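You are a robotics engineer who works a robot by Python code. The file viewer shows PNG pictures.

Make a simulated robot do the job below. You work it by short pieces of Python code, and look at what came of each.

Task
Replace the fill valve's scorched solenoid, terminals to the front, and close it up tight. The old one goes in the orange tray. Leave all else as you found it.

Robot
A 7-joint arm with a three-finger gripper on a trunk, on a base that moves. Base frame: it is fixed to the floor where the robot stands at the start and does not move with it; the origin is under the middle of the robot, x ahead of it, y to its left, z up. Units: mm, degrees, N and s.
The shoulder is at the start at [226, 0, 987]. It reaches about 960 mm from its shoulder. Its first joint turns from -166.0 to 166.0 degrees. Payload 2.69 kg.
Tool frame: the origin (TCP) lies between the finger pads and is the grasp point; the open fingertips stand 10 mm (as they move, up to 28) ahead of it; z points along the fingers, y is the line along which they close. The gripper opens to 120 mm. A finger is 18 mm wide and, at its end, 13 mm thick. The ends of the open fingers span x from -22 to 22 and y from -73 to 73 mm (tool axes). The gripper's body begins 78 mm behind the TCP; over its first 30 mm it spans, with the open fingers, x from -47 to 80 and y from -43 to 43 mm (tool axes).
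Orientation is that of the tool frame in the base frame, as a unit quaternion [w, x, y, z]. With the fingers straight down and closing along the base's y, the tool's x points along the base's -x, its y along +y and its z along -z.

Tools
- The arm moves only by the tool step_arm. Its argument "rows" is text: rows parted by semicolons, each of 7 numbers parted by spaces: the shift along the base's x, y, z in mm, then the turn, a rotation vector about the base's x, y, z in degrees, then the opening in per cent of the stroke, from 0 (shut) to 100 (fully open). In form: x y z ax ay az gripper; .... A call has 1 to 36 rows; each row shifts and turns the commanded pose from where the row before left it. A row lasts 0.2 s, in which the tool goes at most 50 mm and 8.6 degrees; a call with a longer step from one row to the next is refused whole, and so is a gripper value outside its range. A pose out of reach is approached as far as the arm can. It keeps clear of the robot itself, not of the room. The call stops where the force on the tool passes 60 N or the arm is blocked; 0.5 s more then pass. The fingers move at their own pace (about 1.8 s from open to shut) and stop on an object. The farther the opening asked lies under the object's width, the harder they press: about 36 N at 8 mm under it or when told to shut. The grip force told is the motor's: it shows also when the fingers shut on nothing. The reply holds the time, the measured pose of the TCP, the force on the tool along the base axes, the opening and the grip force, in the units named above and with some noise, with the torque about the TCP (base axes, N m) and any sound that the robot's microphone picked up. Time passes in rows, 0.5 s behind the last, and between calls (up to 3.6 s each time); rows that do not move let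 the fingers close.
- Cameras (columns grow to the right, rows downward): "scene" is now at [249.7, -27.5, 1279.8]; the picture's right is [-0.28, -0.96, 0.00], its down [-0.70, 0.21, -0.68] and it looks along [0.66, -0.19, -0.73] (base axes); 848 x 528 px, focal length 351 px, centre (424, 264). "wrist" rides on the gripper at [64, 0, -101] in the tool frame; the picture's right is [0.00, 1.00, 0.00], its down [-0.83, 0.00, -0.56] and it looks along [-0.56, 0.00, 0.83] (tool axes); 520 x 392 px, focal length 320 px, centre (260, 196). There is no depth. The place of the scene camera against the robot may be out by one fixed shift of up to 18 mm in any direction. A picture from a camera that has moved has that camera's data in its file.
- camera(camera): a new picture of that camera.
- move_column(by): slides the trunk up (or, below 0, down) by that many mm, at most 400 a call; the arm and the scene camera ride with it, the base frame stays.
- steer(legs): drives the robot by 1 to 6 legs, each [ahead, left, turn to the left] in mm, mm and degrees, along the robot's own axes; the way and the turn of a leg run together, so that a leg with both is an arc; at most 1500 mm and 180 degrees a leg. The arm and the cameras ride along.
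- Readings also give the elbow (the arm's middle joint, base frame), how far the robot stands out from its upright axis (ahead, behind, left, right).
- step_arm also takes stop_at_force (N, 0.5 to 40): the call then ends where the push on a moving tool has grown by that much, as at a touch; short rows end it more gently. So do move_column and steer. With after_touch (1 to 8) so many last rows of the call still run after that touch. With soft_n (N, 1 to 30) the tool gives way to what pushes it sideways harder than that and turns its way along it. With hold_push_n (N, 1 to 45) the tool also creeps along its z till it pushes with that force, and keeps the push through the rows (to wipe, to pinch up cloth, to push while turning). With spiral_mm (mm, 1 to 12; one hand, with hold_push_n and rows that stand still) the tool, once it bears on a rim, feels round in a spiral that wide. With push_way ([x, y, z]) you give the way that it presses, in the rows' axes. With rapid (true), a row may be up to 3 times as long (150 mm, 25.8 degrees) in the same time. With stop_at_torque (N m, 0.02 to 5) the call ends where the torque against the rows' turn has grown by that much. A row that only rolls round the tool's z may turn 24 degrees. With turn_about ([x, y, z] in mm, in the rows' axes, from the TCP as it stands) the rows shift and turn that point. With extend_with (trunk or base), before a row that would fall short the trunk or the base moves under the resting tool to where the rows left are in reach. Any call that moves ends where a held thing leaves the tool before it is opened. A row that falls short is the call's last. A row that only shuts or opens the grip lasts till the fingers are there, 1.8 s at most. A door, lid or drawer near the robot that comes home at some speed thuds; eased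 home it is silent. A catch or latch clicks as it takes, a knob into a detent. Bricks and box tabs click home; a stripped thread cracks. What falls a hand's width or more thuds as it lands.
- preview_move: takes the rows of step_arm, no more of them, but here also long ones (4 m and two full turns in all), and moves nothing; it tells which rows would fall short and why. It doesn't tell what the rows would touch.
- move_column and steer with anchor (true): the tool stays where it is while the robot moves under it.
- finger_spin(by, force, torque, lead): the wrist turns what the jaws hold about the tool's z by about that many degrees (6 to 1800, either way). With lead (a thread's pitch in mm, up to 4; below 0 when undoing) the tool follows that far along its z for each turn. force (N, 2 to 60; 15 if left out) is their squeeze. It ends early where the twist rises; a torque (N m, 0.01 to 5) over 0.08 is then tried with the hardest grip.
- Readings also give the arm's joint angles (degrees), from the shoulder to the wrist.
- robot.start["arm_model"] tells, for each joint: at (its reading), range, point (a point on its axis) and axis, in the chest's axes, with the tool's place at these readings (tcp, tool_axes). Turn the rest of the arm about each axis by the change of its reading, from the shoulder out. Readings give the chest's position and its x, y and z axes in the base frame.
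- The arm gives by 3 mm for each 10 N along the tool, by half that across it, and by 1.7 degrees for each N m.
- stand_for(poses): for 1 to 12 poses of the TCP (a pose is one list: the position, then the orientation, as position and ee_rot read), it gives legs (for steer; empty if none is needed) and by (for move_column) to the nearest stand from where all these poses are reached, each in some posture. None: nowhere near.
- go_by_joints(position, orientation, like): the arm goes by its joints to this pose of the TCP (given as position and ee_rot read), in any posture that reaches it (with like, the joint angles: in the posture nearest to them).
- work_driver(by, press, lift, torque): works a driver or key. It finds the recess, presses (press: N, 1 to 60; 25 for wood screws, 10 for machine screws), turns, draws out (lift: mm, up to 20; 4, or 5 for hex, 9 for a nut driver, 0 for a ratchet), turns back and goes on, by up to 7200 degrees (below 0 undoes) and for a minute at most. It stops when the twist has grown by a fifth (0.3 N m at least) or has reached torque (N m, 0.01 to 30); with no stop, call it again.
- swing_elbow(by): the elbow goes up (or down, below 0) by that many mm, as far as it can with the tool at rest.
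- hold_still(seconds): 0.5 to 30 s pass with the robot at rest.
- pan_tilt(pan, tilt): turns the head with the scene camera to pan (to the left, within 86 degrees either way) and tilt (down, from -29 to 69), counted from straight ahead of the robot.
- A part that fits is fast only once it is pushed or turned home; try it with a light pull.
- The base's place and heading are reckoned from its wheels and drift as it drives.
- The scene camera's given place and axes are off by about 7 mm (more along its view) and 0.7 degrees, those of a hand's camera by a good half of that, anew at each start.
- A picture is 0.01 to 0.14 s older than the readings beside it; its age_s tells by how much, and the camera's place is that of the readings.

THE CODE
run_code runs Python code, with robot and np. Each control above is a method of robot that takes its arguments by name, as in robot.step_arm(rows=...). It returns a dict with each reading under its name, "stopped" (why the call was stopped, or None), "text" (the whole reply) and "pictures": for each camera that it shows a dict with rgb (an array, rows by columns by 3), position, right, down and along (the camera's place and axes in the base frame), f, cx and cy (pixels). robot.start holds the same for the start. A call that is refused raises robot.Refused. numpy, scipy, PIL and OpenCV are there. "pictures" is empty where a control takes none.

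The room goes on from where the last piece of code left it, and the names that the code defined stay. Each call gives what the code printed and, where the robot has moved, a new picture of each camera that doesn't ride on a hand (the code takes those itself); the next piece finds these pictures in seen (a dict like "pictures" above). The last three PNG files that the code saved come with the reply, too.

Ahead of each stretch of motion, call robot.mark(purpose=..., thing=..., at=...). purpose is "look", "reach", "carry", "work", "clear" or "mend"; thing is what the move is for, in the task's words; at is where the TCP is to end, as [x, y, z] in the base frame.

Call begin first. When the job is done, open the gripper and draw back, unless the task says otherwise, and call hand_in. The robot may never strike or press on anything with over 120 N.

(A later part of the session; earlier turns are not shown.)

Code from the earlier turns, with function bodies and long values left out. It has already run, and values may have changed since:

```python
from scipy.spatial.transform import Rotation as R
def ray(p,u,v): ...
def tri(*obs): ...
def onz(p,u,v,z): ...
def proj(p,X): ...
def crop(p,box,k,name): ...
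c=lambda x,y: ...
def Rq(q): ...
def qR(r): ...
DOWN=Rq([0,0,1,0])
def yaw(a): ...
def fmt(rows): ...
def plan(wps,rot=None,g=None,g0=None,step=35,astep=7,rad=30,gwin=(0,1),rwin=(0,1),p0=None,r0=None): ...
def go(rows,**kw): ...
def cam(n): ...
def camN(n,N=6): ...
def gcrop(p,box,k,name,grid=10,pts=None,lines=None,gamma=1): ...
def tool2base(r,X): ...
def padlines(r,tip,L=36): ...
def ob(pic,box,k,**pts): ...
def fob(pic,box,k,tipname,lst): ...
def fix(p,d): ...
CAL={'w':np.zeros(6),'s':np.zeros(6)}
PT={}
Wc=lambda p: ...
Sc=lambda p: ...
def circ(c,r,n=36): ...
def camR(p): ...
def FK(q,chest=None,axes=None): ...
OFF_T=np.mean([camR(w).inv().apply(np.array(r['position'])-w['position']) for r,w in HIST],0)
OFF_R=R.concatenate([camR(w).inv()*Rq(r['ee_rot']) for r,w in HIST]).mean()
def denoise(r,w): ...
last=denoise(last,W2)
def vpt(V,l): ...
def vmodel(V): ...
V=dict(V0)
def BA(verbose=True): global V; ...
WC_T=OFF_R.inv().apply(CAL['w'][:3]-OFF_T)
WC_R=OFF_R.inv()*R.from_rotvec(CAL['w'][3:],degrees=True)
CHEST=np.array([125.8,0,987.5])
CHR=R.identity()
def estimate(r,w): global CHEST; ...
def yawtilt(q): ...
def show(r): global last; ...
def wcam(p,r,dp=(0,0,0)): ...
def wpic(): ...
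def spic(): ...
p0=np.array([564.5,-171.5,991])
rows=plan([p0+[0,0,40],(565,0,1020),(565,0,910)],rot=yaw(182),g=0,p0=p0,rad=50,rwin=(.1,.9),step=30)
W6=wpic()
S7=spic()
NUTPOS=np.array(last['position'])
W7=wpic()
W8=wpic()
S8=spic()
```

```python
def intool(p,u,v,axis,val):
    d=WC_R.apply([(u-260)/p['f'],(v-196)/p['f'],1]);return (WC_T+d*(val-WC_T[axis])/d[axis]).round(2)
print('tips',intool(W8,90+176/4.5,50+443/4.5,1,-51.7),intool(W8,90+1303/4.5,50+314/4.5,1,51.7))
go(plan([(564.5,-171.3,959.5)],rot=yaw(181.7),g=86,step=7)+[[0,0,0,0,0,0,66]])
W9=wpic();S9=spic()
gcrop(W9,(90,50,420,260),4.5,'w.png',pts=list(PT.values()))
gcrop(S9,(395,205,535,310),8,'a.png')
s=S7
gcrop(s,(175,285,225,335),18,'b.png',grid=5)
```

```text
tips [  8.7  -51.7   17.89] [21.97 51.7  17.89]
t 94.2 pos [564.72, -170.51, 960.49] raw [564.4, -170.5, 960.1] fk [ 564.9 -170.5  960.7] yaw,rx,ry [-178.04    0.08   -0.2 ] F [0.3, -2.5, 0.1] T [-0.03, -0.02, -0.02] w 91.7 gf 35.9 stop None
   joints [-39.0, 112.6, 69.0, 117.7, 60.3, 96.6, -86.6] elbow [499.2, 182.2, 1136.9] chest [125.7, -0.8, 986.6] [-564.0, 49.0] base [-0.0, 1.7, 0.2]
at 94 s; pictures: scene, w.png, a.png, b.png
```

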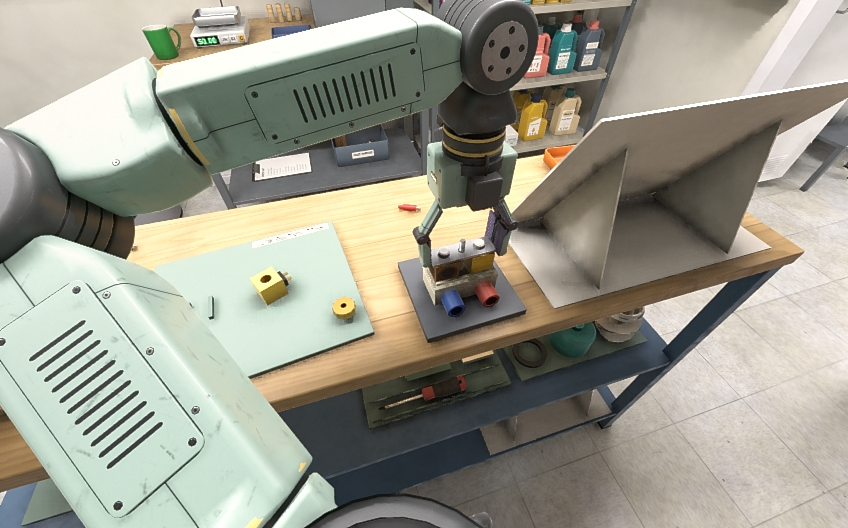

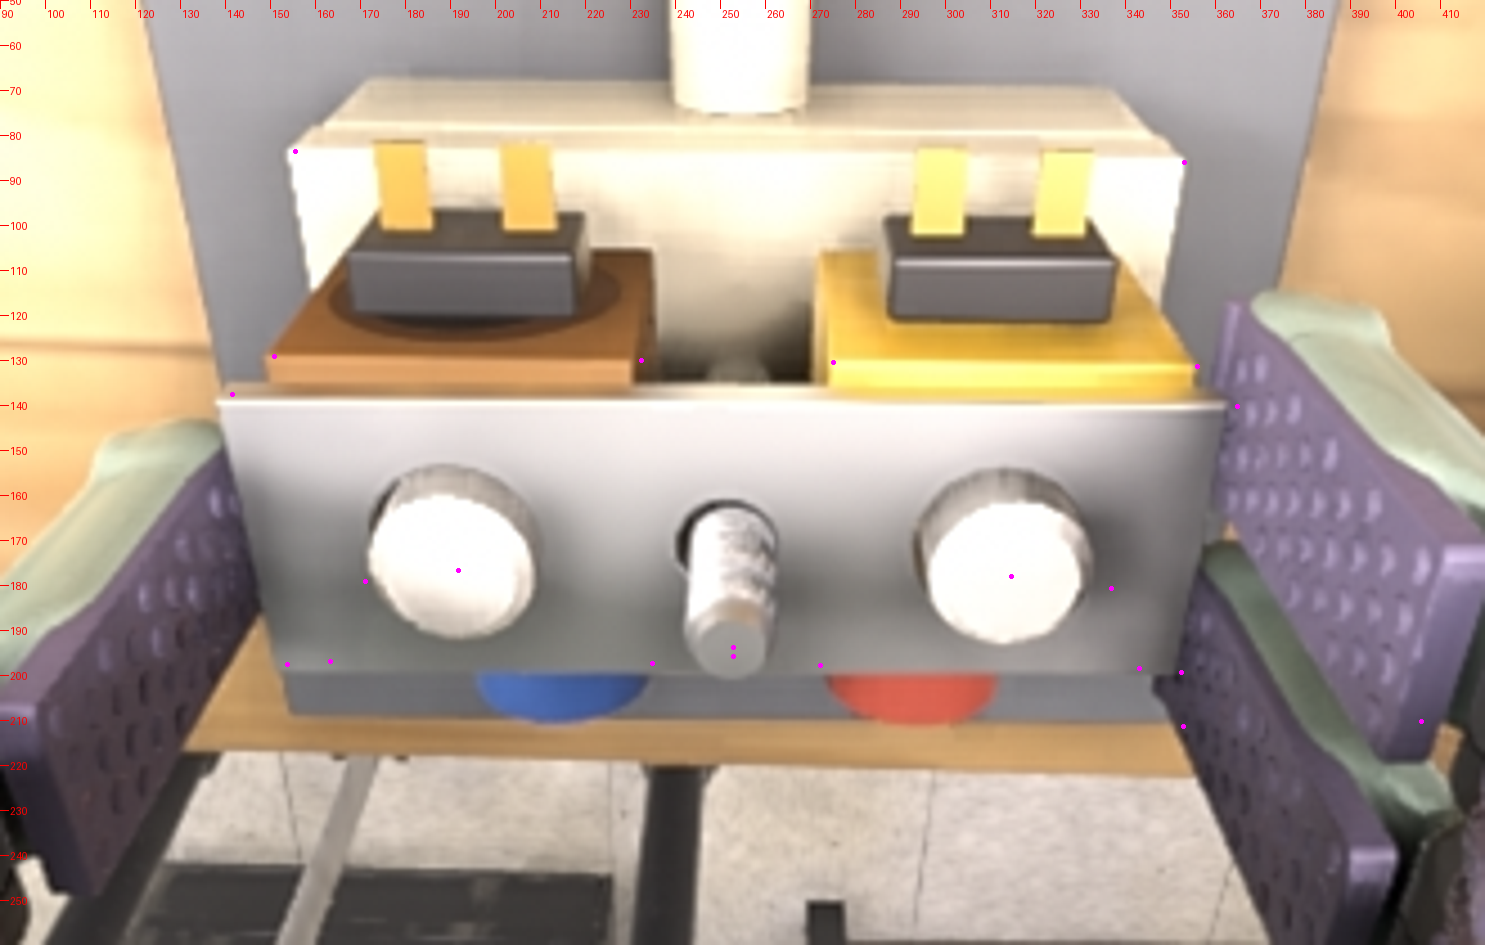

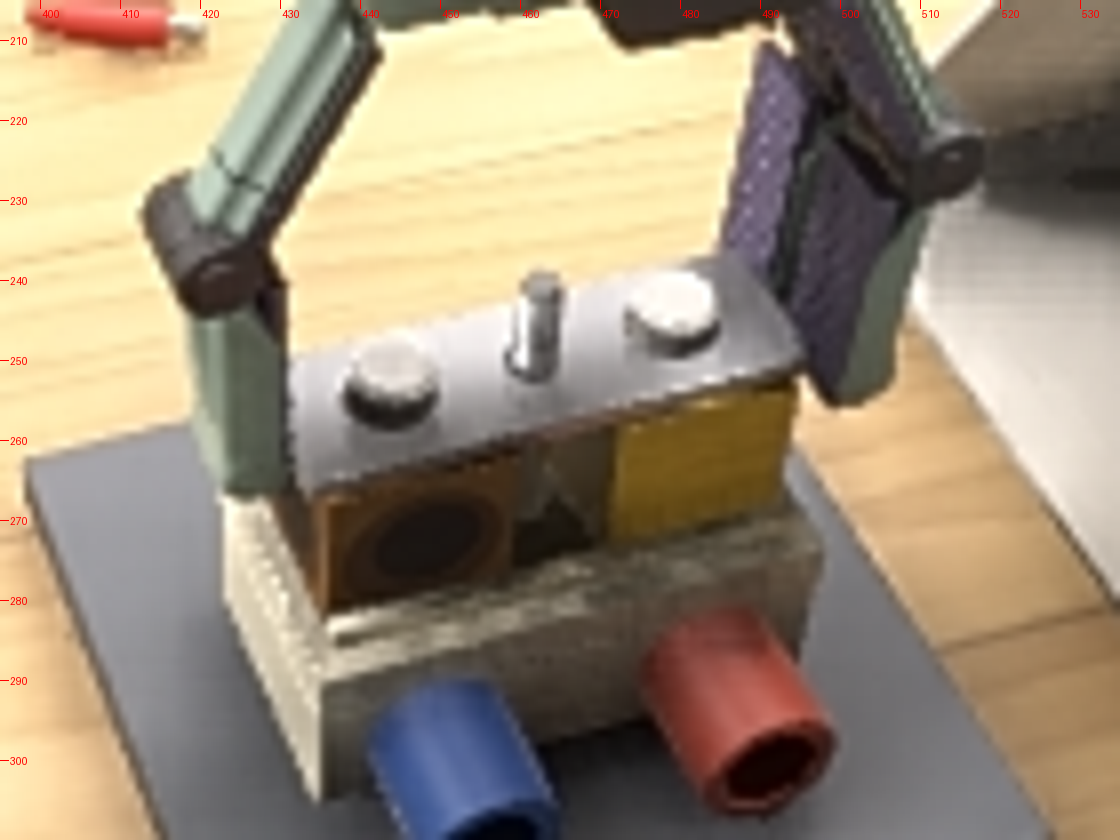

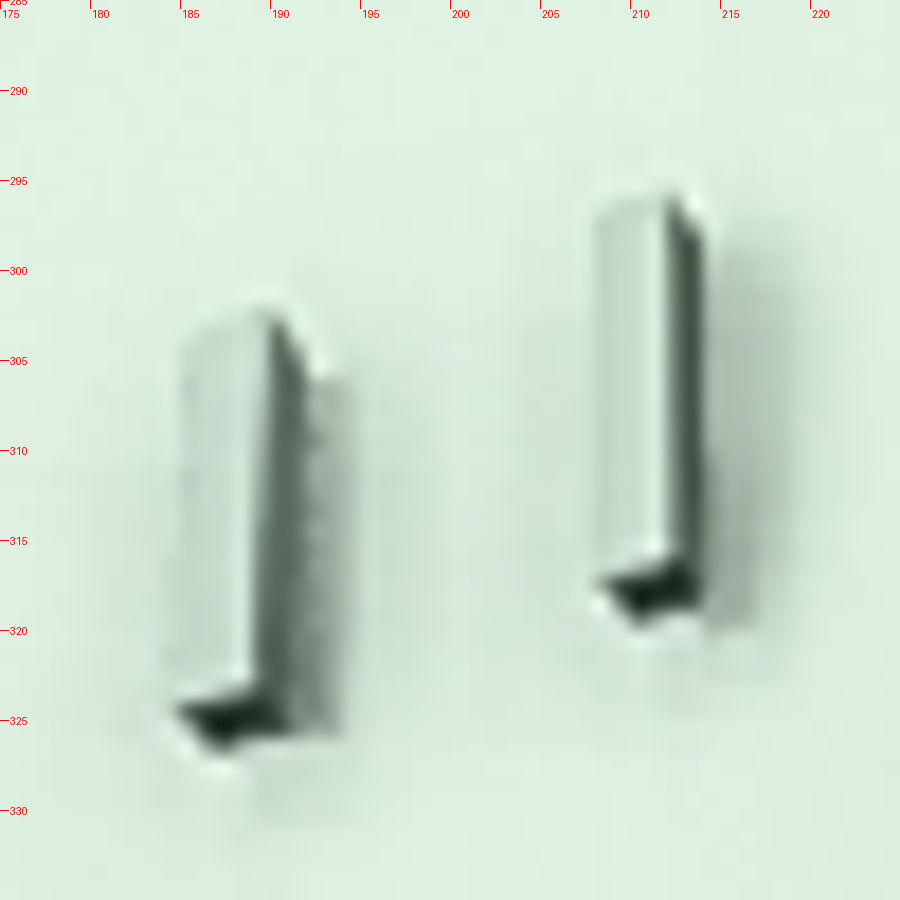

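```python
rl=[onz(S7,u,v,873.5) for u,v in[(187.5,302.8),(186.7,323.6),(210.2,296.3),(210.3,316.6)]]
RAIL=np.mean(rl,0);d=rl[0]-rl[1]+rl[2]-rl[3];print(rl,RAIL,np.degrees(np.arctan2(d[1],d[0])))
PLATE_GRASP=dict(last)
robot.mark(purpose='carry',thing='retaining plate of the fill valve',at=[RAIL[0],RAIL[1],892])
print(robot.preview_move(rows=fmt([[0,0,50,0,0,0,66],list(RAIL+[0,0,130]-last['position']-[0,0,50])+[0,0,5,66],[0,0,-112,0,0,0,66]]))['text'])
r=go([[0,-.8,1,0,0,0,66],[0,0,4,0,0,0,66],[0,0,5,0,0,0,66],[0,0,5,0,0,0,66],[0,0,5,0,0,0,66],[0,0,5,0,0,0,66],[0,0,3,0,0,0,66]],stop_at_force=12)
W10=wpic();S10=spic()
gcrop(W10,(90,50,420,260),4.5,'w.png',pts=list(PT.values()))
gcrop(S10,(395,185,535,310),8,'a.png')
```

```text
[array([645.4, 214.4, 873.5]), array([607.1, 210.2, 873.5]), array([648.5, 184.3, 873.5]), array([610. , 180.4, 873.5])] [627.75  197.325 873.5  ] 6.020656176836443
every row is in reach
t 96.0 pos [564.94, -171.38, 987.56] raw [564.1, -171.6, 987.3] fk [ 565.4 -171.3  987.7] yaw,rx,ry [-178.03    0.19   -0.18] F [0.9, 0.6, -0.3] T [-0.01, -0.03, -0.01] w 91.7 gf 35.9 stop None
   joints [-38.6, 114.5, 66.7, 114.8, 57.9, 99.0, -85.8] elbow [497.5, 170.8, 1148.1] chest [125.7, -0.7, 986.6] [-564.0, 49.0] base [-0.0, 1.7, 0.2]
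at 96 s; pictures: scene, w.png, a.png
```

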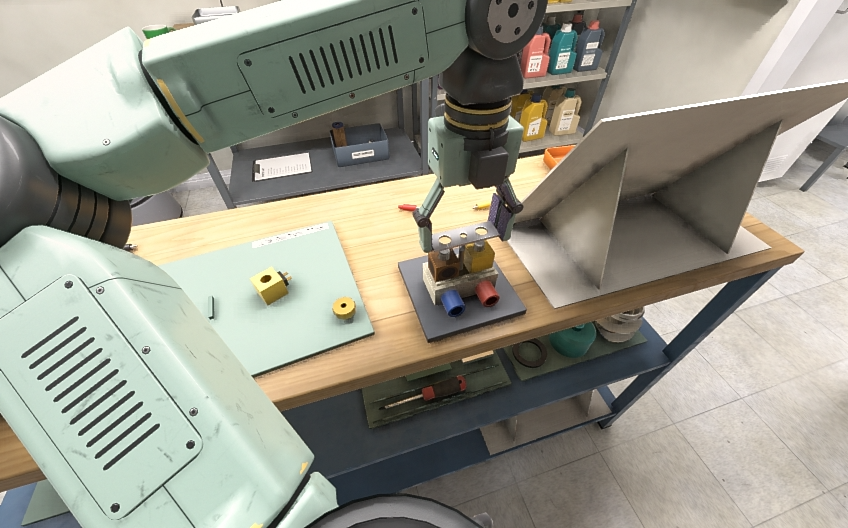

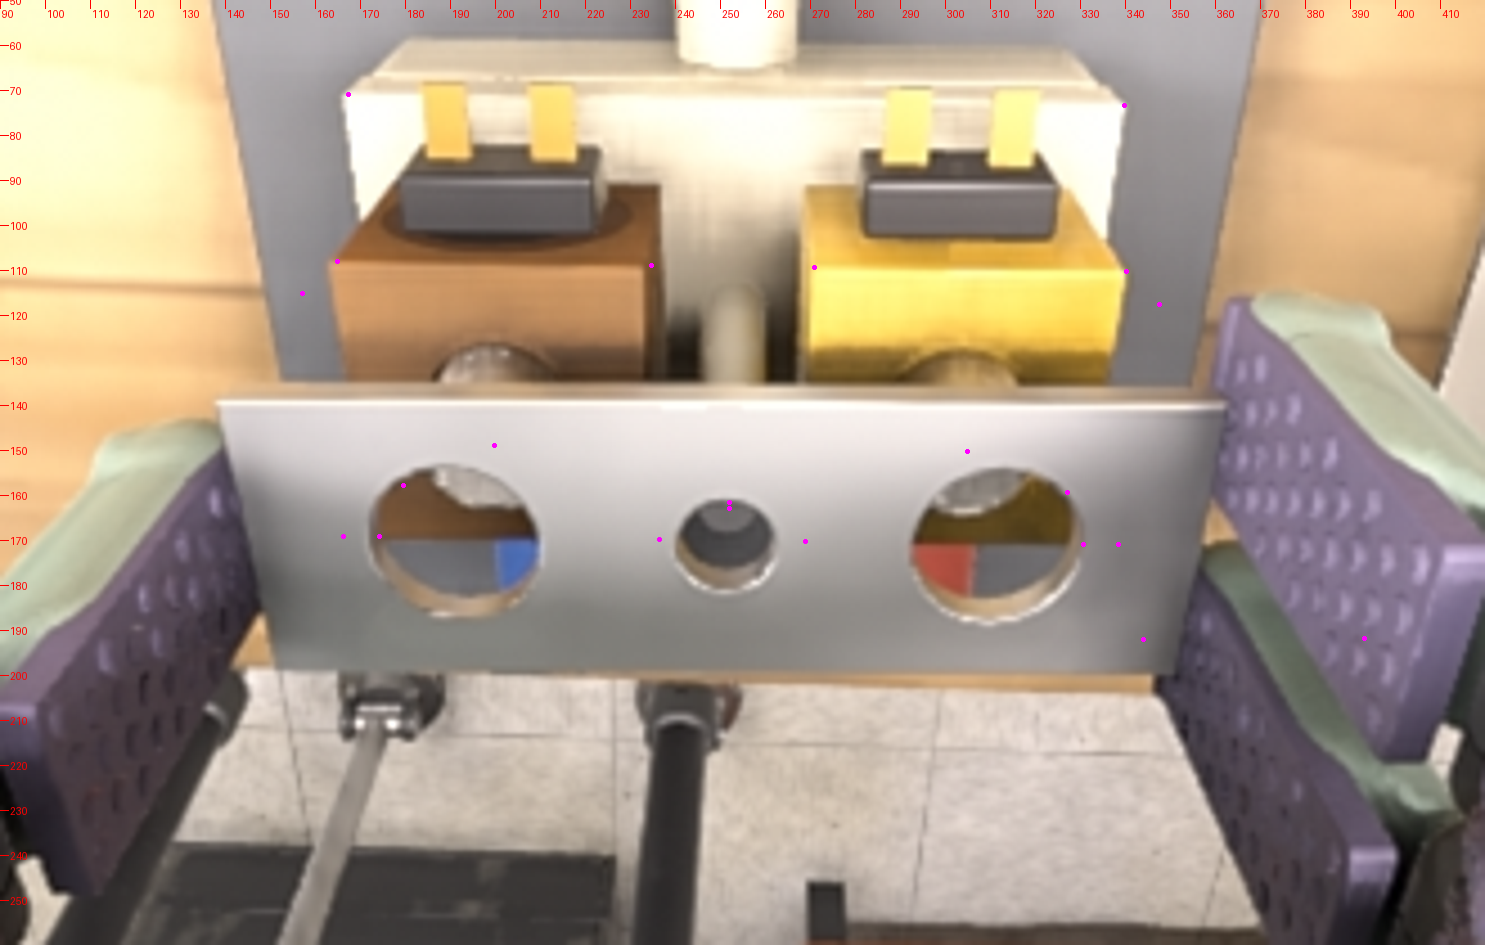

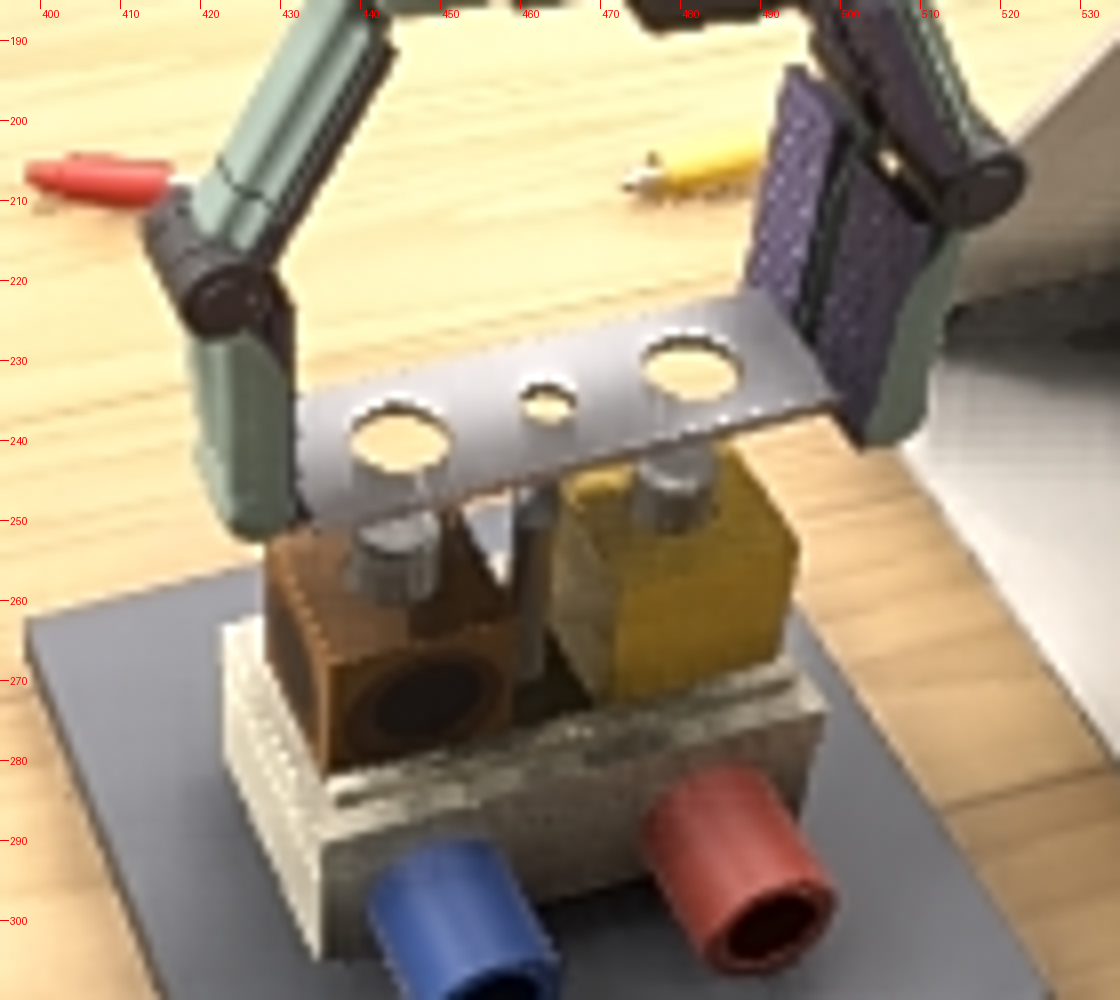

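```python
p0=np.array(last['position'])
go(plan([p0+[0,0,28],(590,-30,1012),RAIL+[0,0,100],RAIL+[0,0,33]],rot=yaw(186),g=66,rad=50,step=32))
W11=wpic();S11=spic()
gcrop(W11,(0,0,520,300),3,'w.png',pts=rl,grid=20,gamma=2)
gcrop(S11,(140,240,300,350),7,'a.png')
```

```text
t 99.6 pos [627.08, 197.82, 907.0] raw [627.3, 198.1, 906.8] fk [627.  197.7 907.1] yaw,rx,ry [-174.37    0.06    0.21] F [-0.4, -0.1, -0.6] T [0.01, -0.02, 0.02] w 91.7 gf 35.7 stop None
   joints [-83.0, 103.5, 76.0, 109.3, 72.4, 98.6, -34.9] elbow [302.7, 341.0, 1080.8] chest [126.4, -0.5, 986.8] [-564.0, 49.0] base [-0.0, 1.7, 0.2]
at 100 s; pictures: scene, w.png, a.png
```

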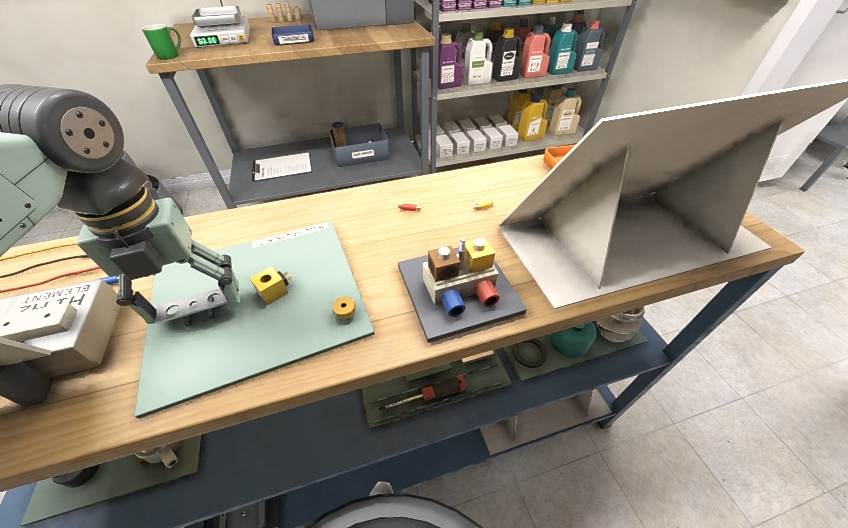

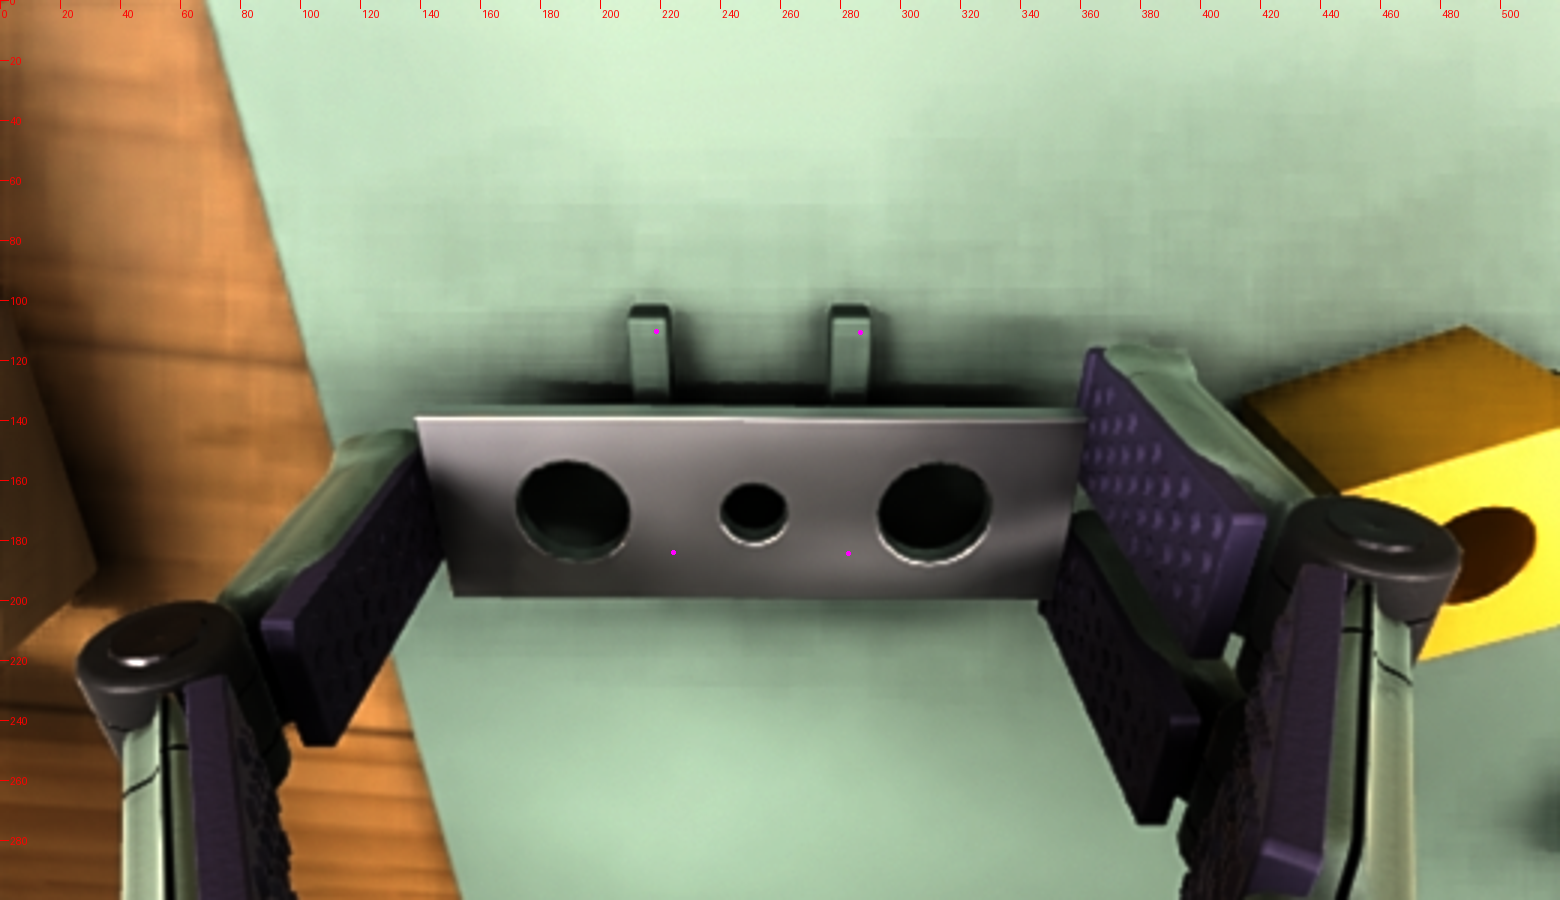

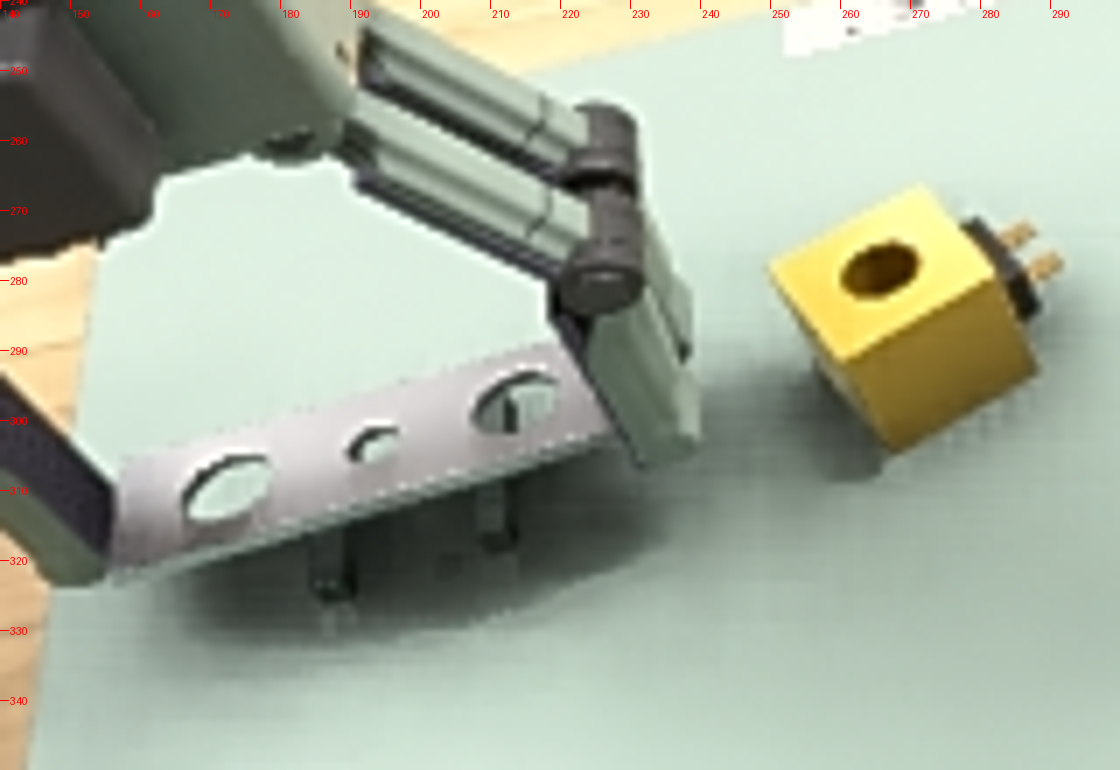

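```python
print(tri((W11,216.4,106),(S7,187.5,302.8)),tri((W11,283.3,106),(S7,210.2,296.3)))
print('new coil corners',tri((W11,1340/3,493/3),(S11,140+768/7,240+264/7)),tri((W11,1483/3,555/3),(S11,140+879/7,240+270/7)))
RV=R.from_euler('z',V['yaw'],degrees=True)
def vloc(p,u,v,axis,val):
    o,d=ray(p,u,v);o=RV.inv().apply(o-[V['x'],V['y'],0]);d=RV.inv().apply(d);return (o+d*(val-o[axis])/d[axis]).round(1)
c=lambda x,y:(90+x/4.5,50+y/4.5)
a=vloc(W10,*c(403,234),0,17);b=vloc(W10,*c(596,235),0,17);print('block top at face',a,b)
e=vloc(W10,*c(402,178),2,a[2]);print('outer',e)
print('block bottom',vloc(W10,*c(600,146),0,e[0]),'tab root',vloc(W10,*c(576,160),0,e[0]))
print('coil top',vloc(W10,*c(328,262),0,17),vloc(W10,*c(644,265),0,17),'bottom',vloc(W10,*c(660,185),0,17))
go([[.3,1.0,-5,0,0,0.3,66],[0,0,-3,0,0,0,66]]+[[0,0,-1.2,0,0,0,66]]*10,stop_at_force=4)
W12=wpic()
gcrop(W12,(90,50,420,260),4.5,'w.png')
```

```text
(array([646.9, 215.5, 871.9]), [0.2, 0.2]) (array([650.1, 185.6, 871.7]), [0.4, 0.4])
new coil corners (array([642.2, 120.1, 899.3]), [0.2, 0.2]) (array([634.6,  97.5, 899.7]), [1.0, 1.0])
block top at face [ 17.   37.4 931.8] [ 17.   15.7 931.2]
outer [ 23.2  36.8 931.8]
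block bottom [ 23.2  16.3 917. ] tab root [ 23.2  18.5 923.3]
coil top [ 17.   43.4 941.7] [ 17.    9.6 941.3] bottom [ 17.    9.6 910.9]
t 102.0 pos [628.2, 197.91, 893.35] raw [627.7, 197.6, 893.4] fk [628.4 198.1 893.3] yaw,rx,ry [-173.75    0.07    0.17] F [0.4, -0.8, 0.0] T [0.0, -0.04, -0.02] w 91.7 gf 35.8 stop stopped in row 9: the force on the tool changed by as much as was asked; the commanded pose now lies on the row's line, as far along as the tool got
   joints [-83.0, 102.7, 77.3, 109.9, 73.6, 97.5, -35.6] elbow [299.6, 341.9, 1071.9] chest [126.3, -0.5, 986.8] [-563.0, 50.0] base [-0.0, 1.7, 0.2]
at 102 s; pictures: scene, w.png
```

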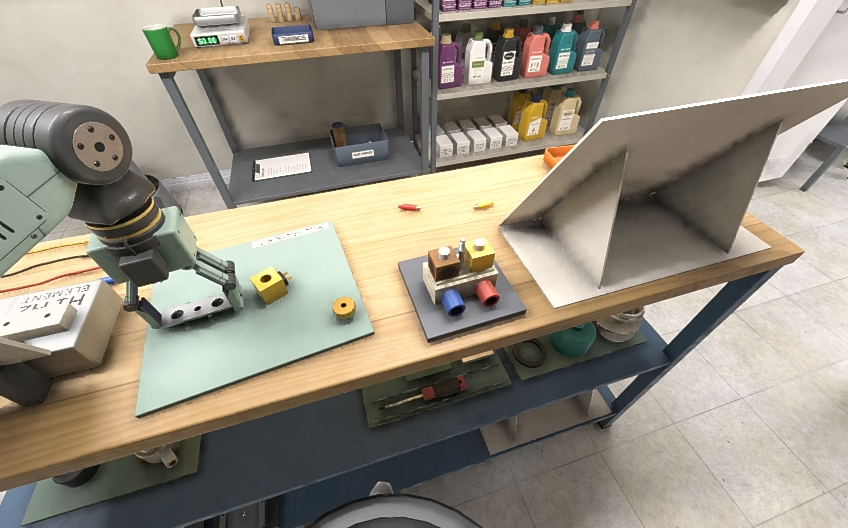

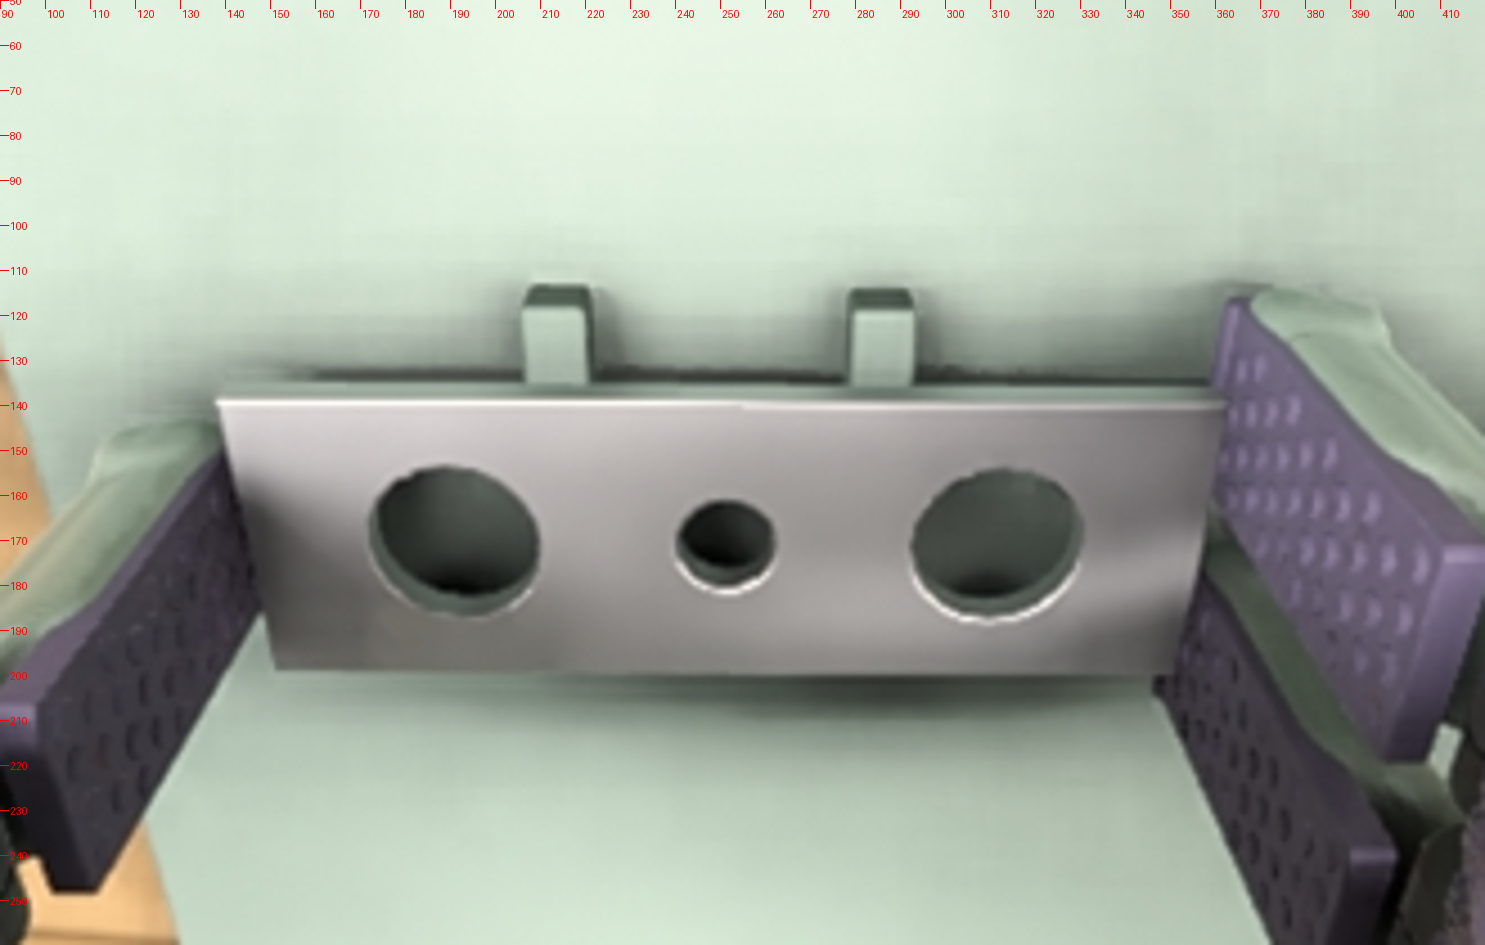

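```python
def estimate(r,w):
    dz=49.4-r['trunk travel left (down, up)'][1]
    ch=CHEST+[0,0,dz if abs(dz)>1.5 else 0]
    P,Rt=FK(r['joint angles'],ch,CHR)
    o=dict(r);o['raw']=r['position'];o['fk']=P[-1].round(1)
    o['position']=[float(v) for v in((2*P[-1]+np.array(r['position']))/3).round(2)]
    o['ee_rot']=qR(R.concatenate([Rt,Rq(r['ee_rot']),camR(w)*OFF_R]).mean())
    return o
robot.mark(purpose='clear',thing='retaining plate of the fill valve',at=last['position'])
go([[0,0,-.4,0,0,0,66],[0,0,0,0,0,0,86]])
W13=wpic();PLATE_REST=dict(last)
POST=vpt(V,(0,26,0))+[0,.2,0]
robot.mark(purpose='reach',thing='scorched solenoid',at=[POST[0],POST[1],962])
p0=np.array(last['position'])
go(plan([p0+[0,0,100],(590,-30,1015),POST+[0,0,1018],POST+[0,0,980]],rot=yaw(91.7),g0=86,g=39,gwin=(.15,.8),rwin=(.13,.88),rad=45,step=32))
W14=wpic();S14=spic()
gcrop(W13,(90,50,420,260),3,'b.png')
gcrop(W14,(120,0,390,250),4.5,'w.png',pts=list(PT.values()))
gcrop(S14,(395,185,535,310),8,'a.png')
```

```text
t 102.7 pos [628.02, 197.79, 893.46] raw [627.8, 197.5, 892.9] fk [628.1 197.9 893.7] yaw,rx,ry [-173.75    0.02    0.15] F [0.2, 0.7, 0.8] T [-0.02, 0.02, 0.03] w 102.8 gf 0.2 stop None
   joints [-83.1, 102.6, 77.3, 110.0, 73.6, 97.4, -35.6] elbow [299.6, 341.9, 1071.9] chest [126.3, -0.5, 986.8] [-563.0, 50.0] base [-0.0, 1.7, 0.2]
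t 107.1 pos [563.58, -145.21, 979.88] raw [563.5, -144.6, 979.2] fk [ 563.6 -145.5  980.2] yaw,rx,ry [91.5   0.1   0.23] F [-0.4, 0.6, 0.8] T [-0.02, -0.02, 0.0] w 46.5 gf 0.1 stop None
   joints [-41.6, 110.0, 64.3, 117.5, 59.6, 101.9, 4.8] elbow [497.0, 198.0, 1121.4] chest [126.3, -0.5, 986.8] [-563.0, 50.0] base [-0.0, 1.7, 0.2]
at 107 s; pictures: scene, b.png, w.png, a.png
```

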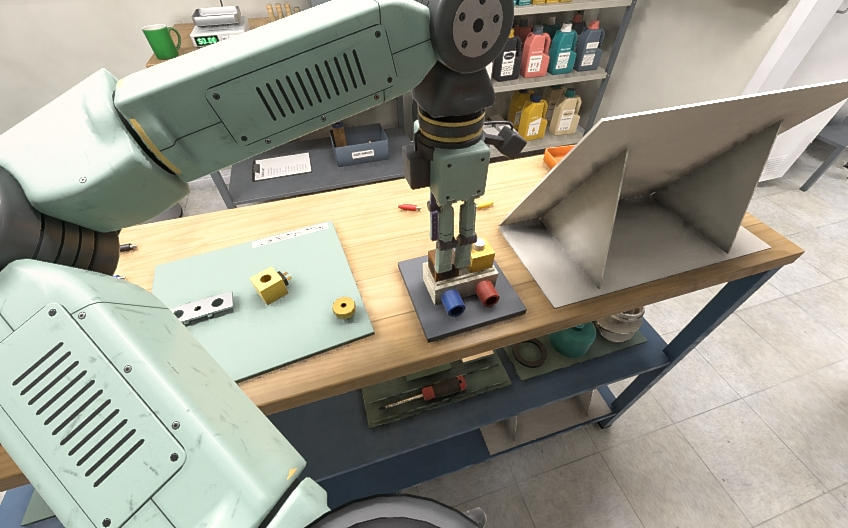

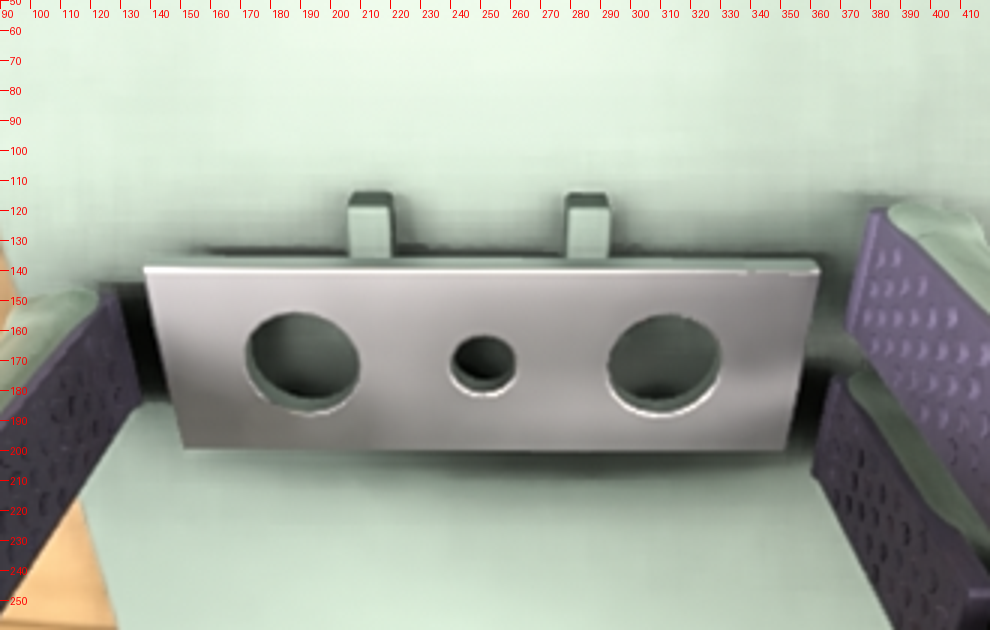

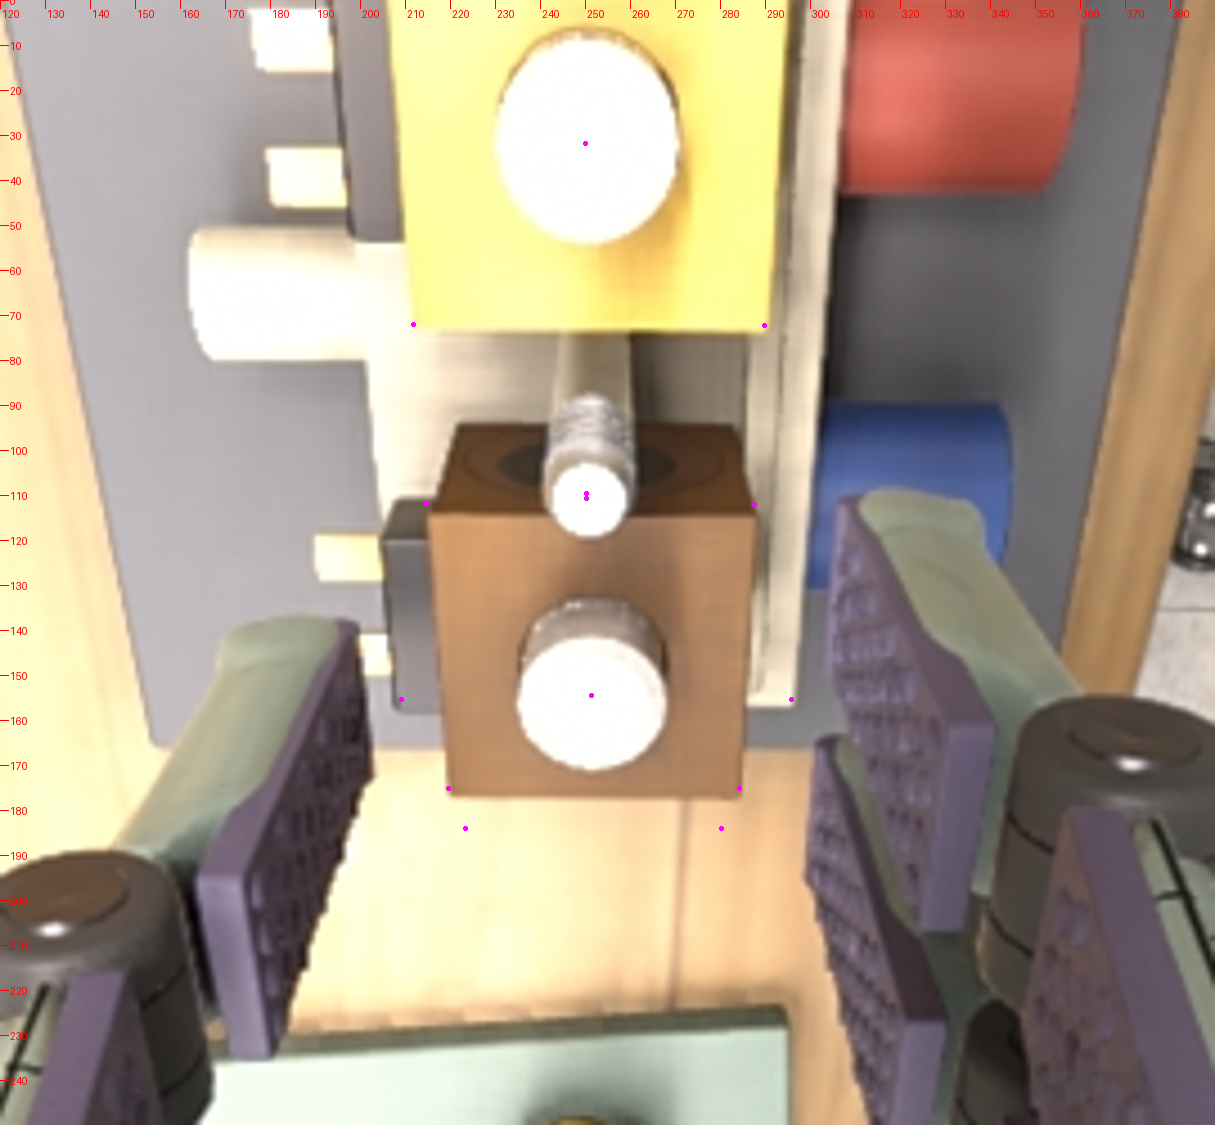

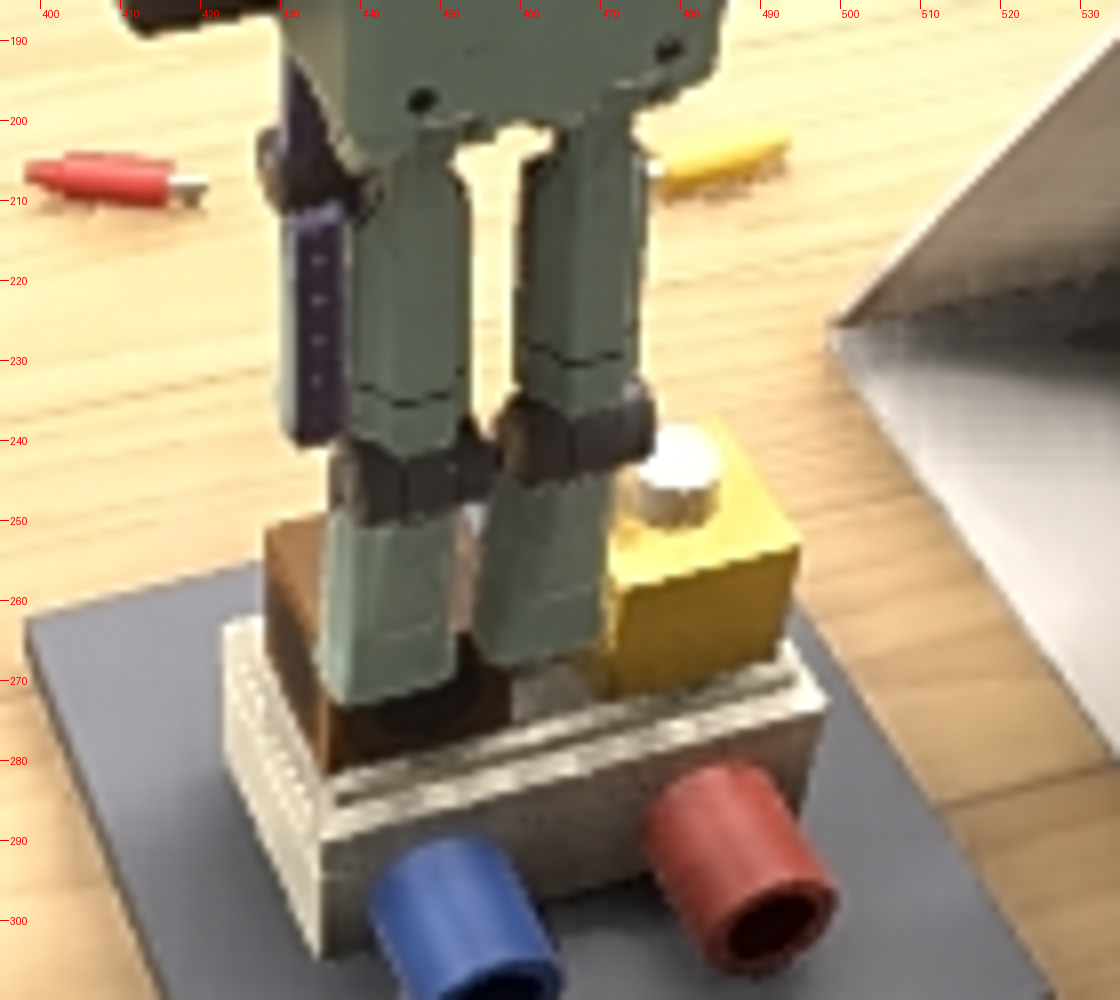

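```python
r=go([[0,.5,-5,0,0,0,39],[0,0,-5,0,0,0,39],[0,0,-4.5,0,0,0,39],[0,0,-3,0,0,0,39]],stop_at_force=6)
go([[0,0,0,0,0,0,0]])
W15=wpic();OLD_GRASP=dict(last)
gcrop(W15,(120,0,390,250),4.5,'w.png',pts=list(PT.values()))
```

```text
t 108.3 pos [563.42, -143.78, 962.54] raw [563.4, -143.3, 961.8] fk [ 563.4 -144.   962.9] yaw,rx,ry [91.47  0.05  0.24] F [0.3, 0.8, 0.2] T [-0.01, 0.02, -0.02] w 46.5 gf 0.1 stop None
   joints [-42.1, 108.7, 65.8, 119.4, 61.2, 100.5, 4.5] elbow [498.4, 202.4, 1115.4] chest [126.3, -0.5, 986.8] [-563.0, 50.0] base [-0.0, 1.7, 0.2]
t 109.3 pos [563.85, -143.98, 963.27] raw [563.8, -143.4, 962.3] fk [ 563.9 -144.3  963.7] yaw,rx,ry [91.5  -0.03  0.17] F [-0.2, 0.1, 0.9] T [-0.02, -0.02, -0.01] w 34.2 gf 35.5 stop None
   joints [-42.1, 108.7, 65.7, 119.3, 61.2, 100.5, 4.5] elbow [498.4, 202.4, 1115.4] chest [126.3, -0.5, 986.8] [-563.0, 50.0] base [-0.0, 1.7, 0.2]
   >> mean force: [0.18, -0.29, 0.3]
at 109 s; pictures: scene, w.png
```

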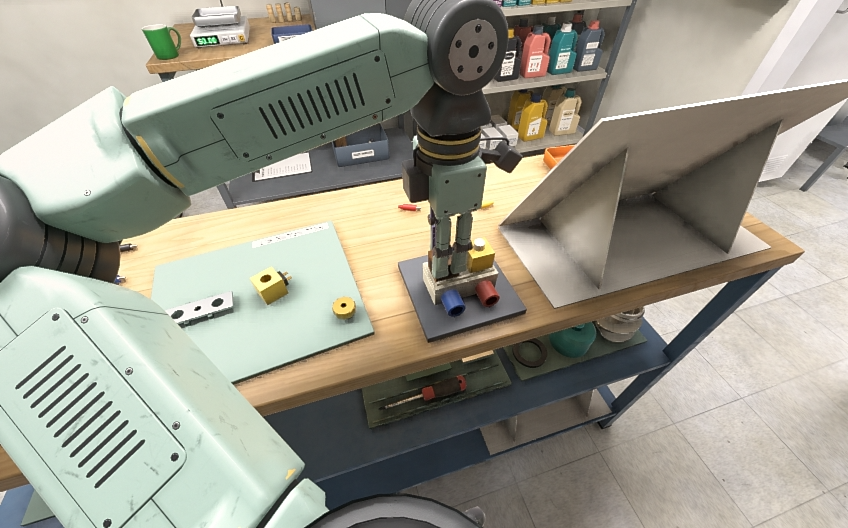

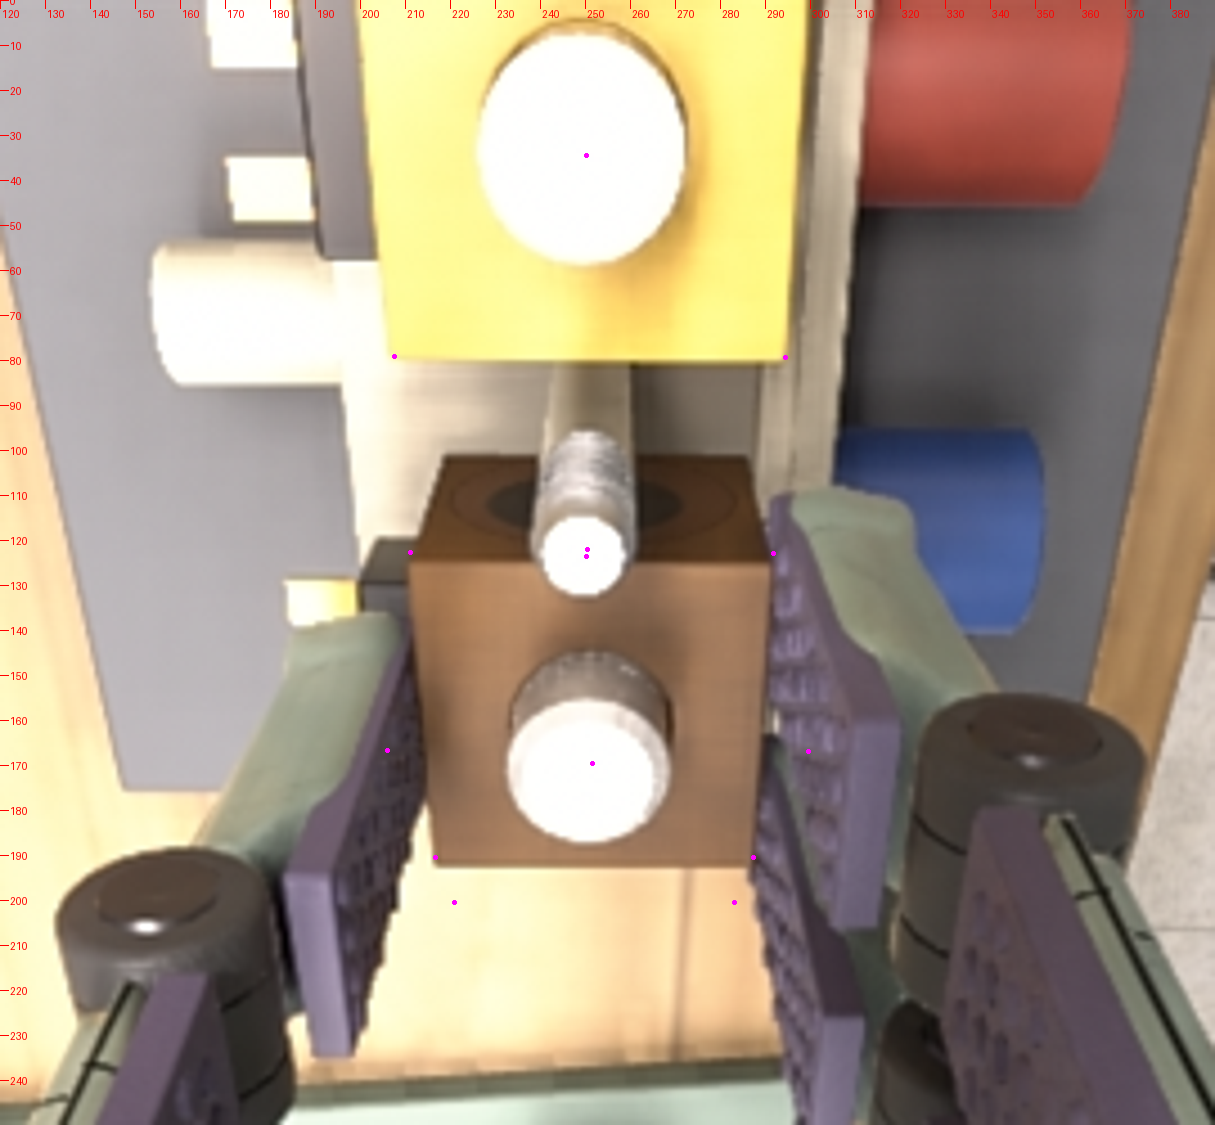

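```python
robot.mark(purpose='work',thing='scorched solenoid',at=[563.8,-144,1011])
go([[0,0,d,0,0,0,0] for d in[3,5,5,5,5,5,5,5,5,5]],stop_at_force=20)
W16=wpic();S16=spic();OLD_UP=dict(last)
gcrop(W16,(120,0,390,250),4.5,'w.png',pts=list(PT.values()))
gcrop(S16,(395,185,535,310),8,'a.png')
gcrop(S16,(530,130,600,185),14,'b.png')
```

```text
t 111.8 pos [563.98, -144.44, 1010.25] raw [562.9, -144.5, 1009.2] fk [ 564.5 -144.4 1010.8] yaw,rx,ry [91.52  0.01  0.21] F [0.4, 0.1, -1.2] T [0.01, 0.01, -0.01] w 34.2 gf 35.9 stop None
   joints [-41.3, 112.0, 61.6, 114.1, 57.1, 104.5, 5.7] elbow [488.7, 193.8, 1134.6] chest [126.4, -0.5, 986.8] [-563.0, 50.0] base [-0.0, 1.7, 0.2]
at 112 s; pictures: scene, w.png, a.png, b.png
```

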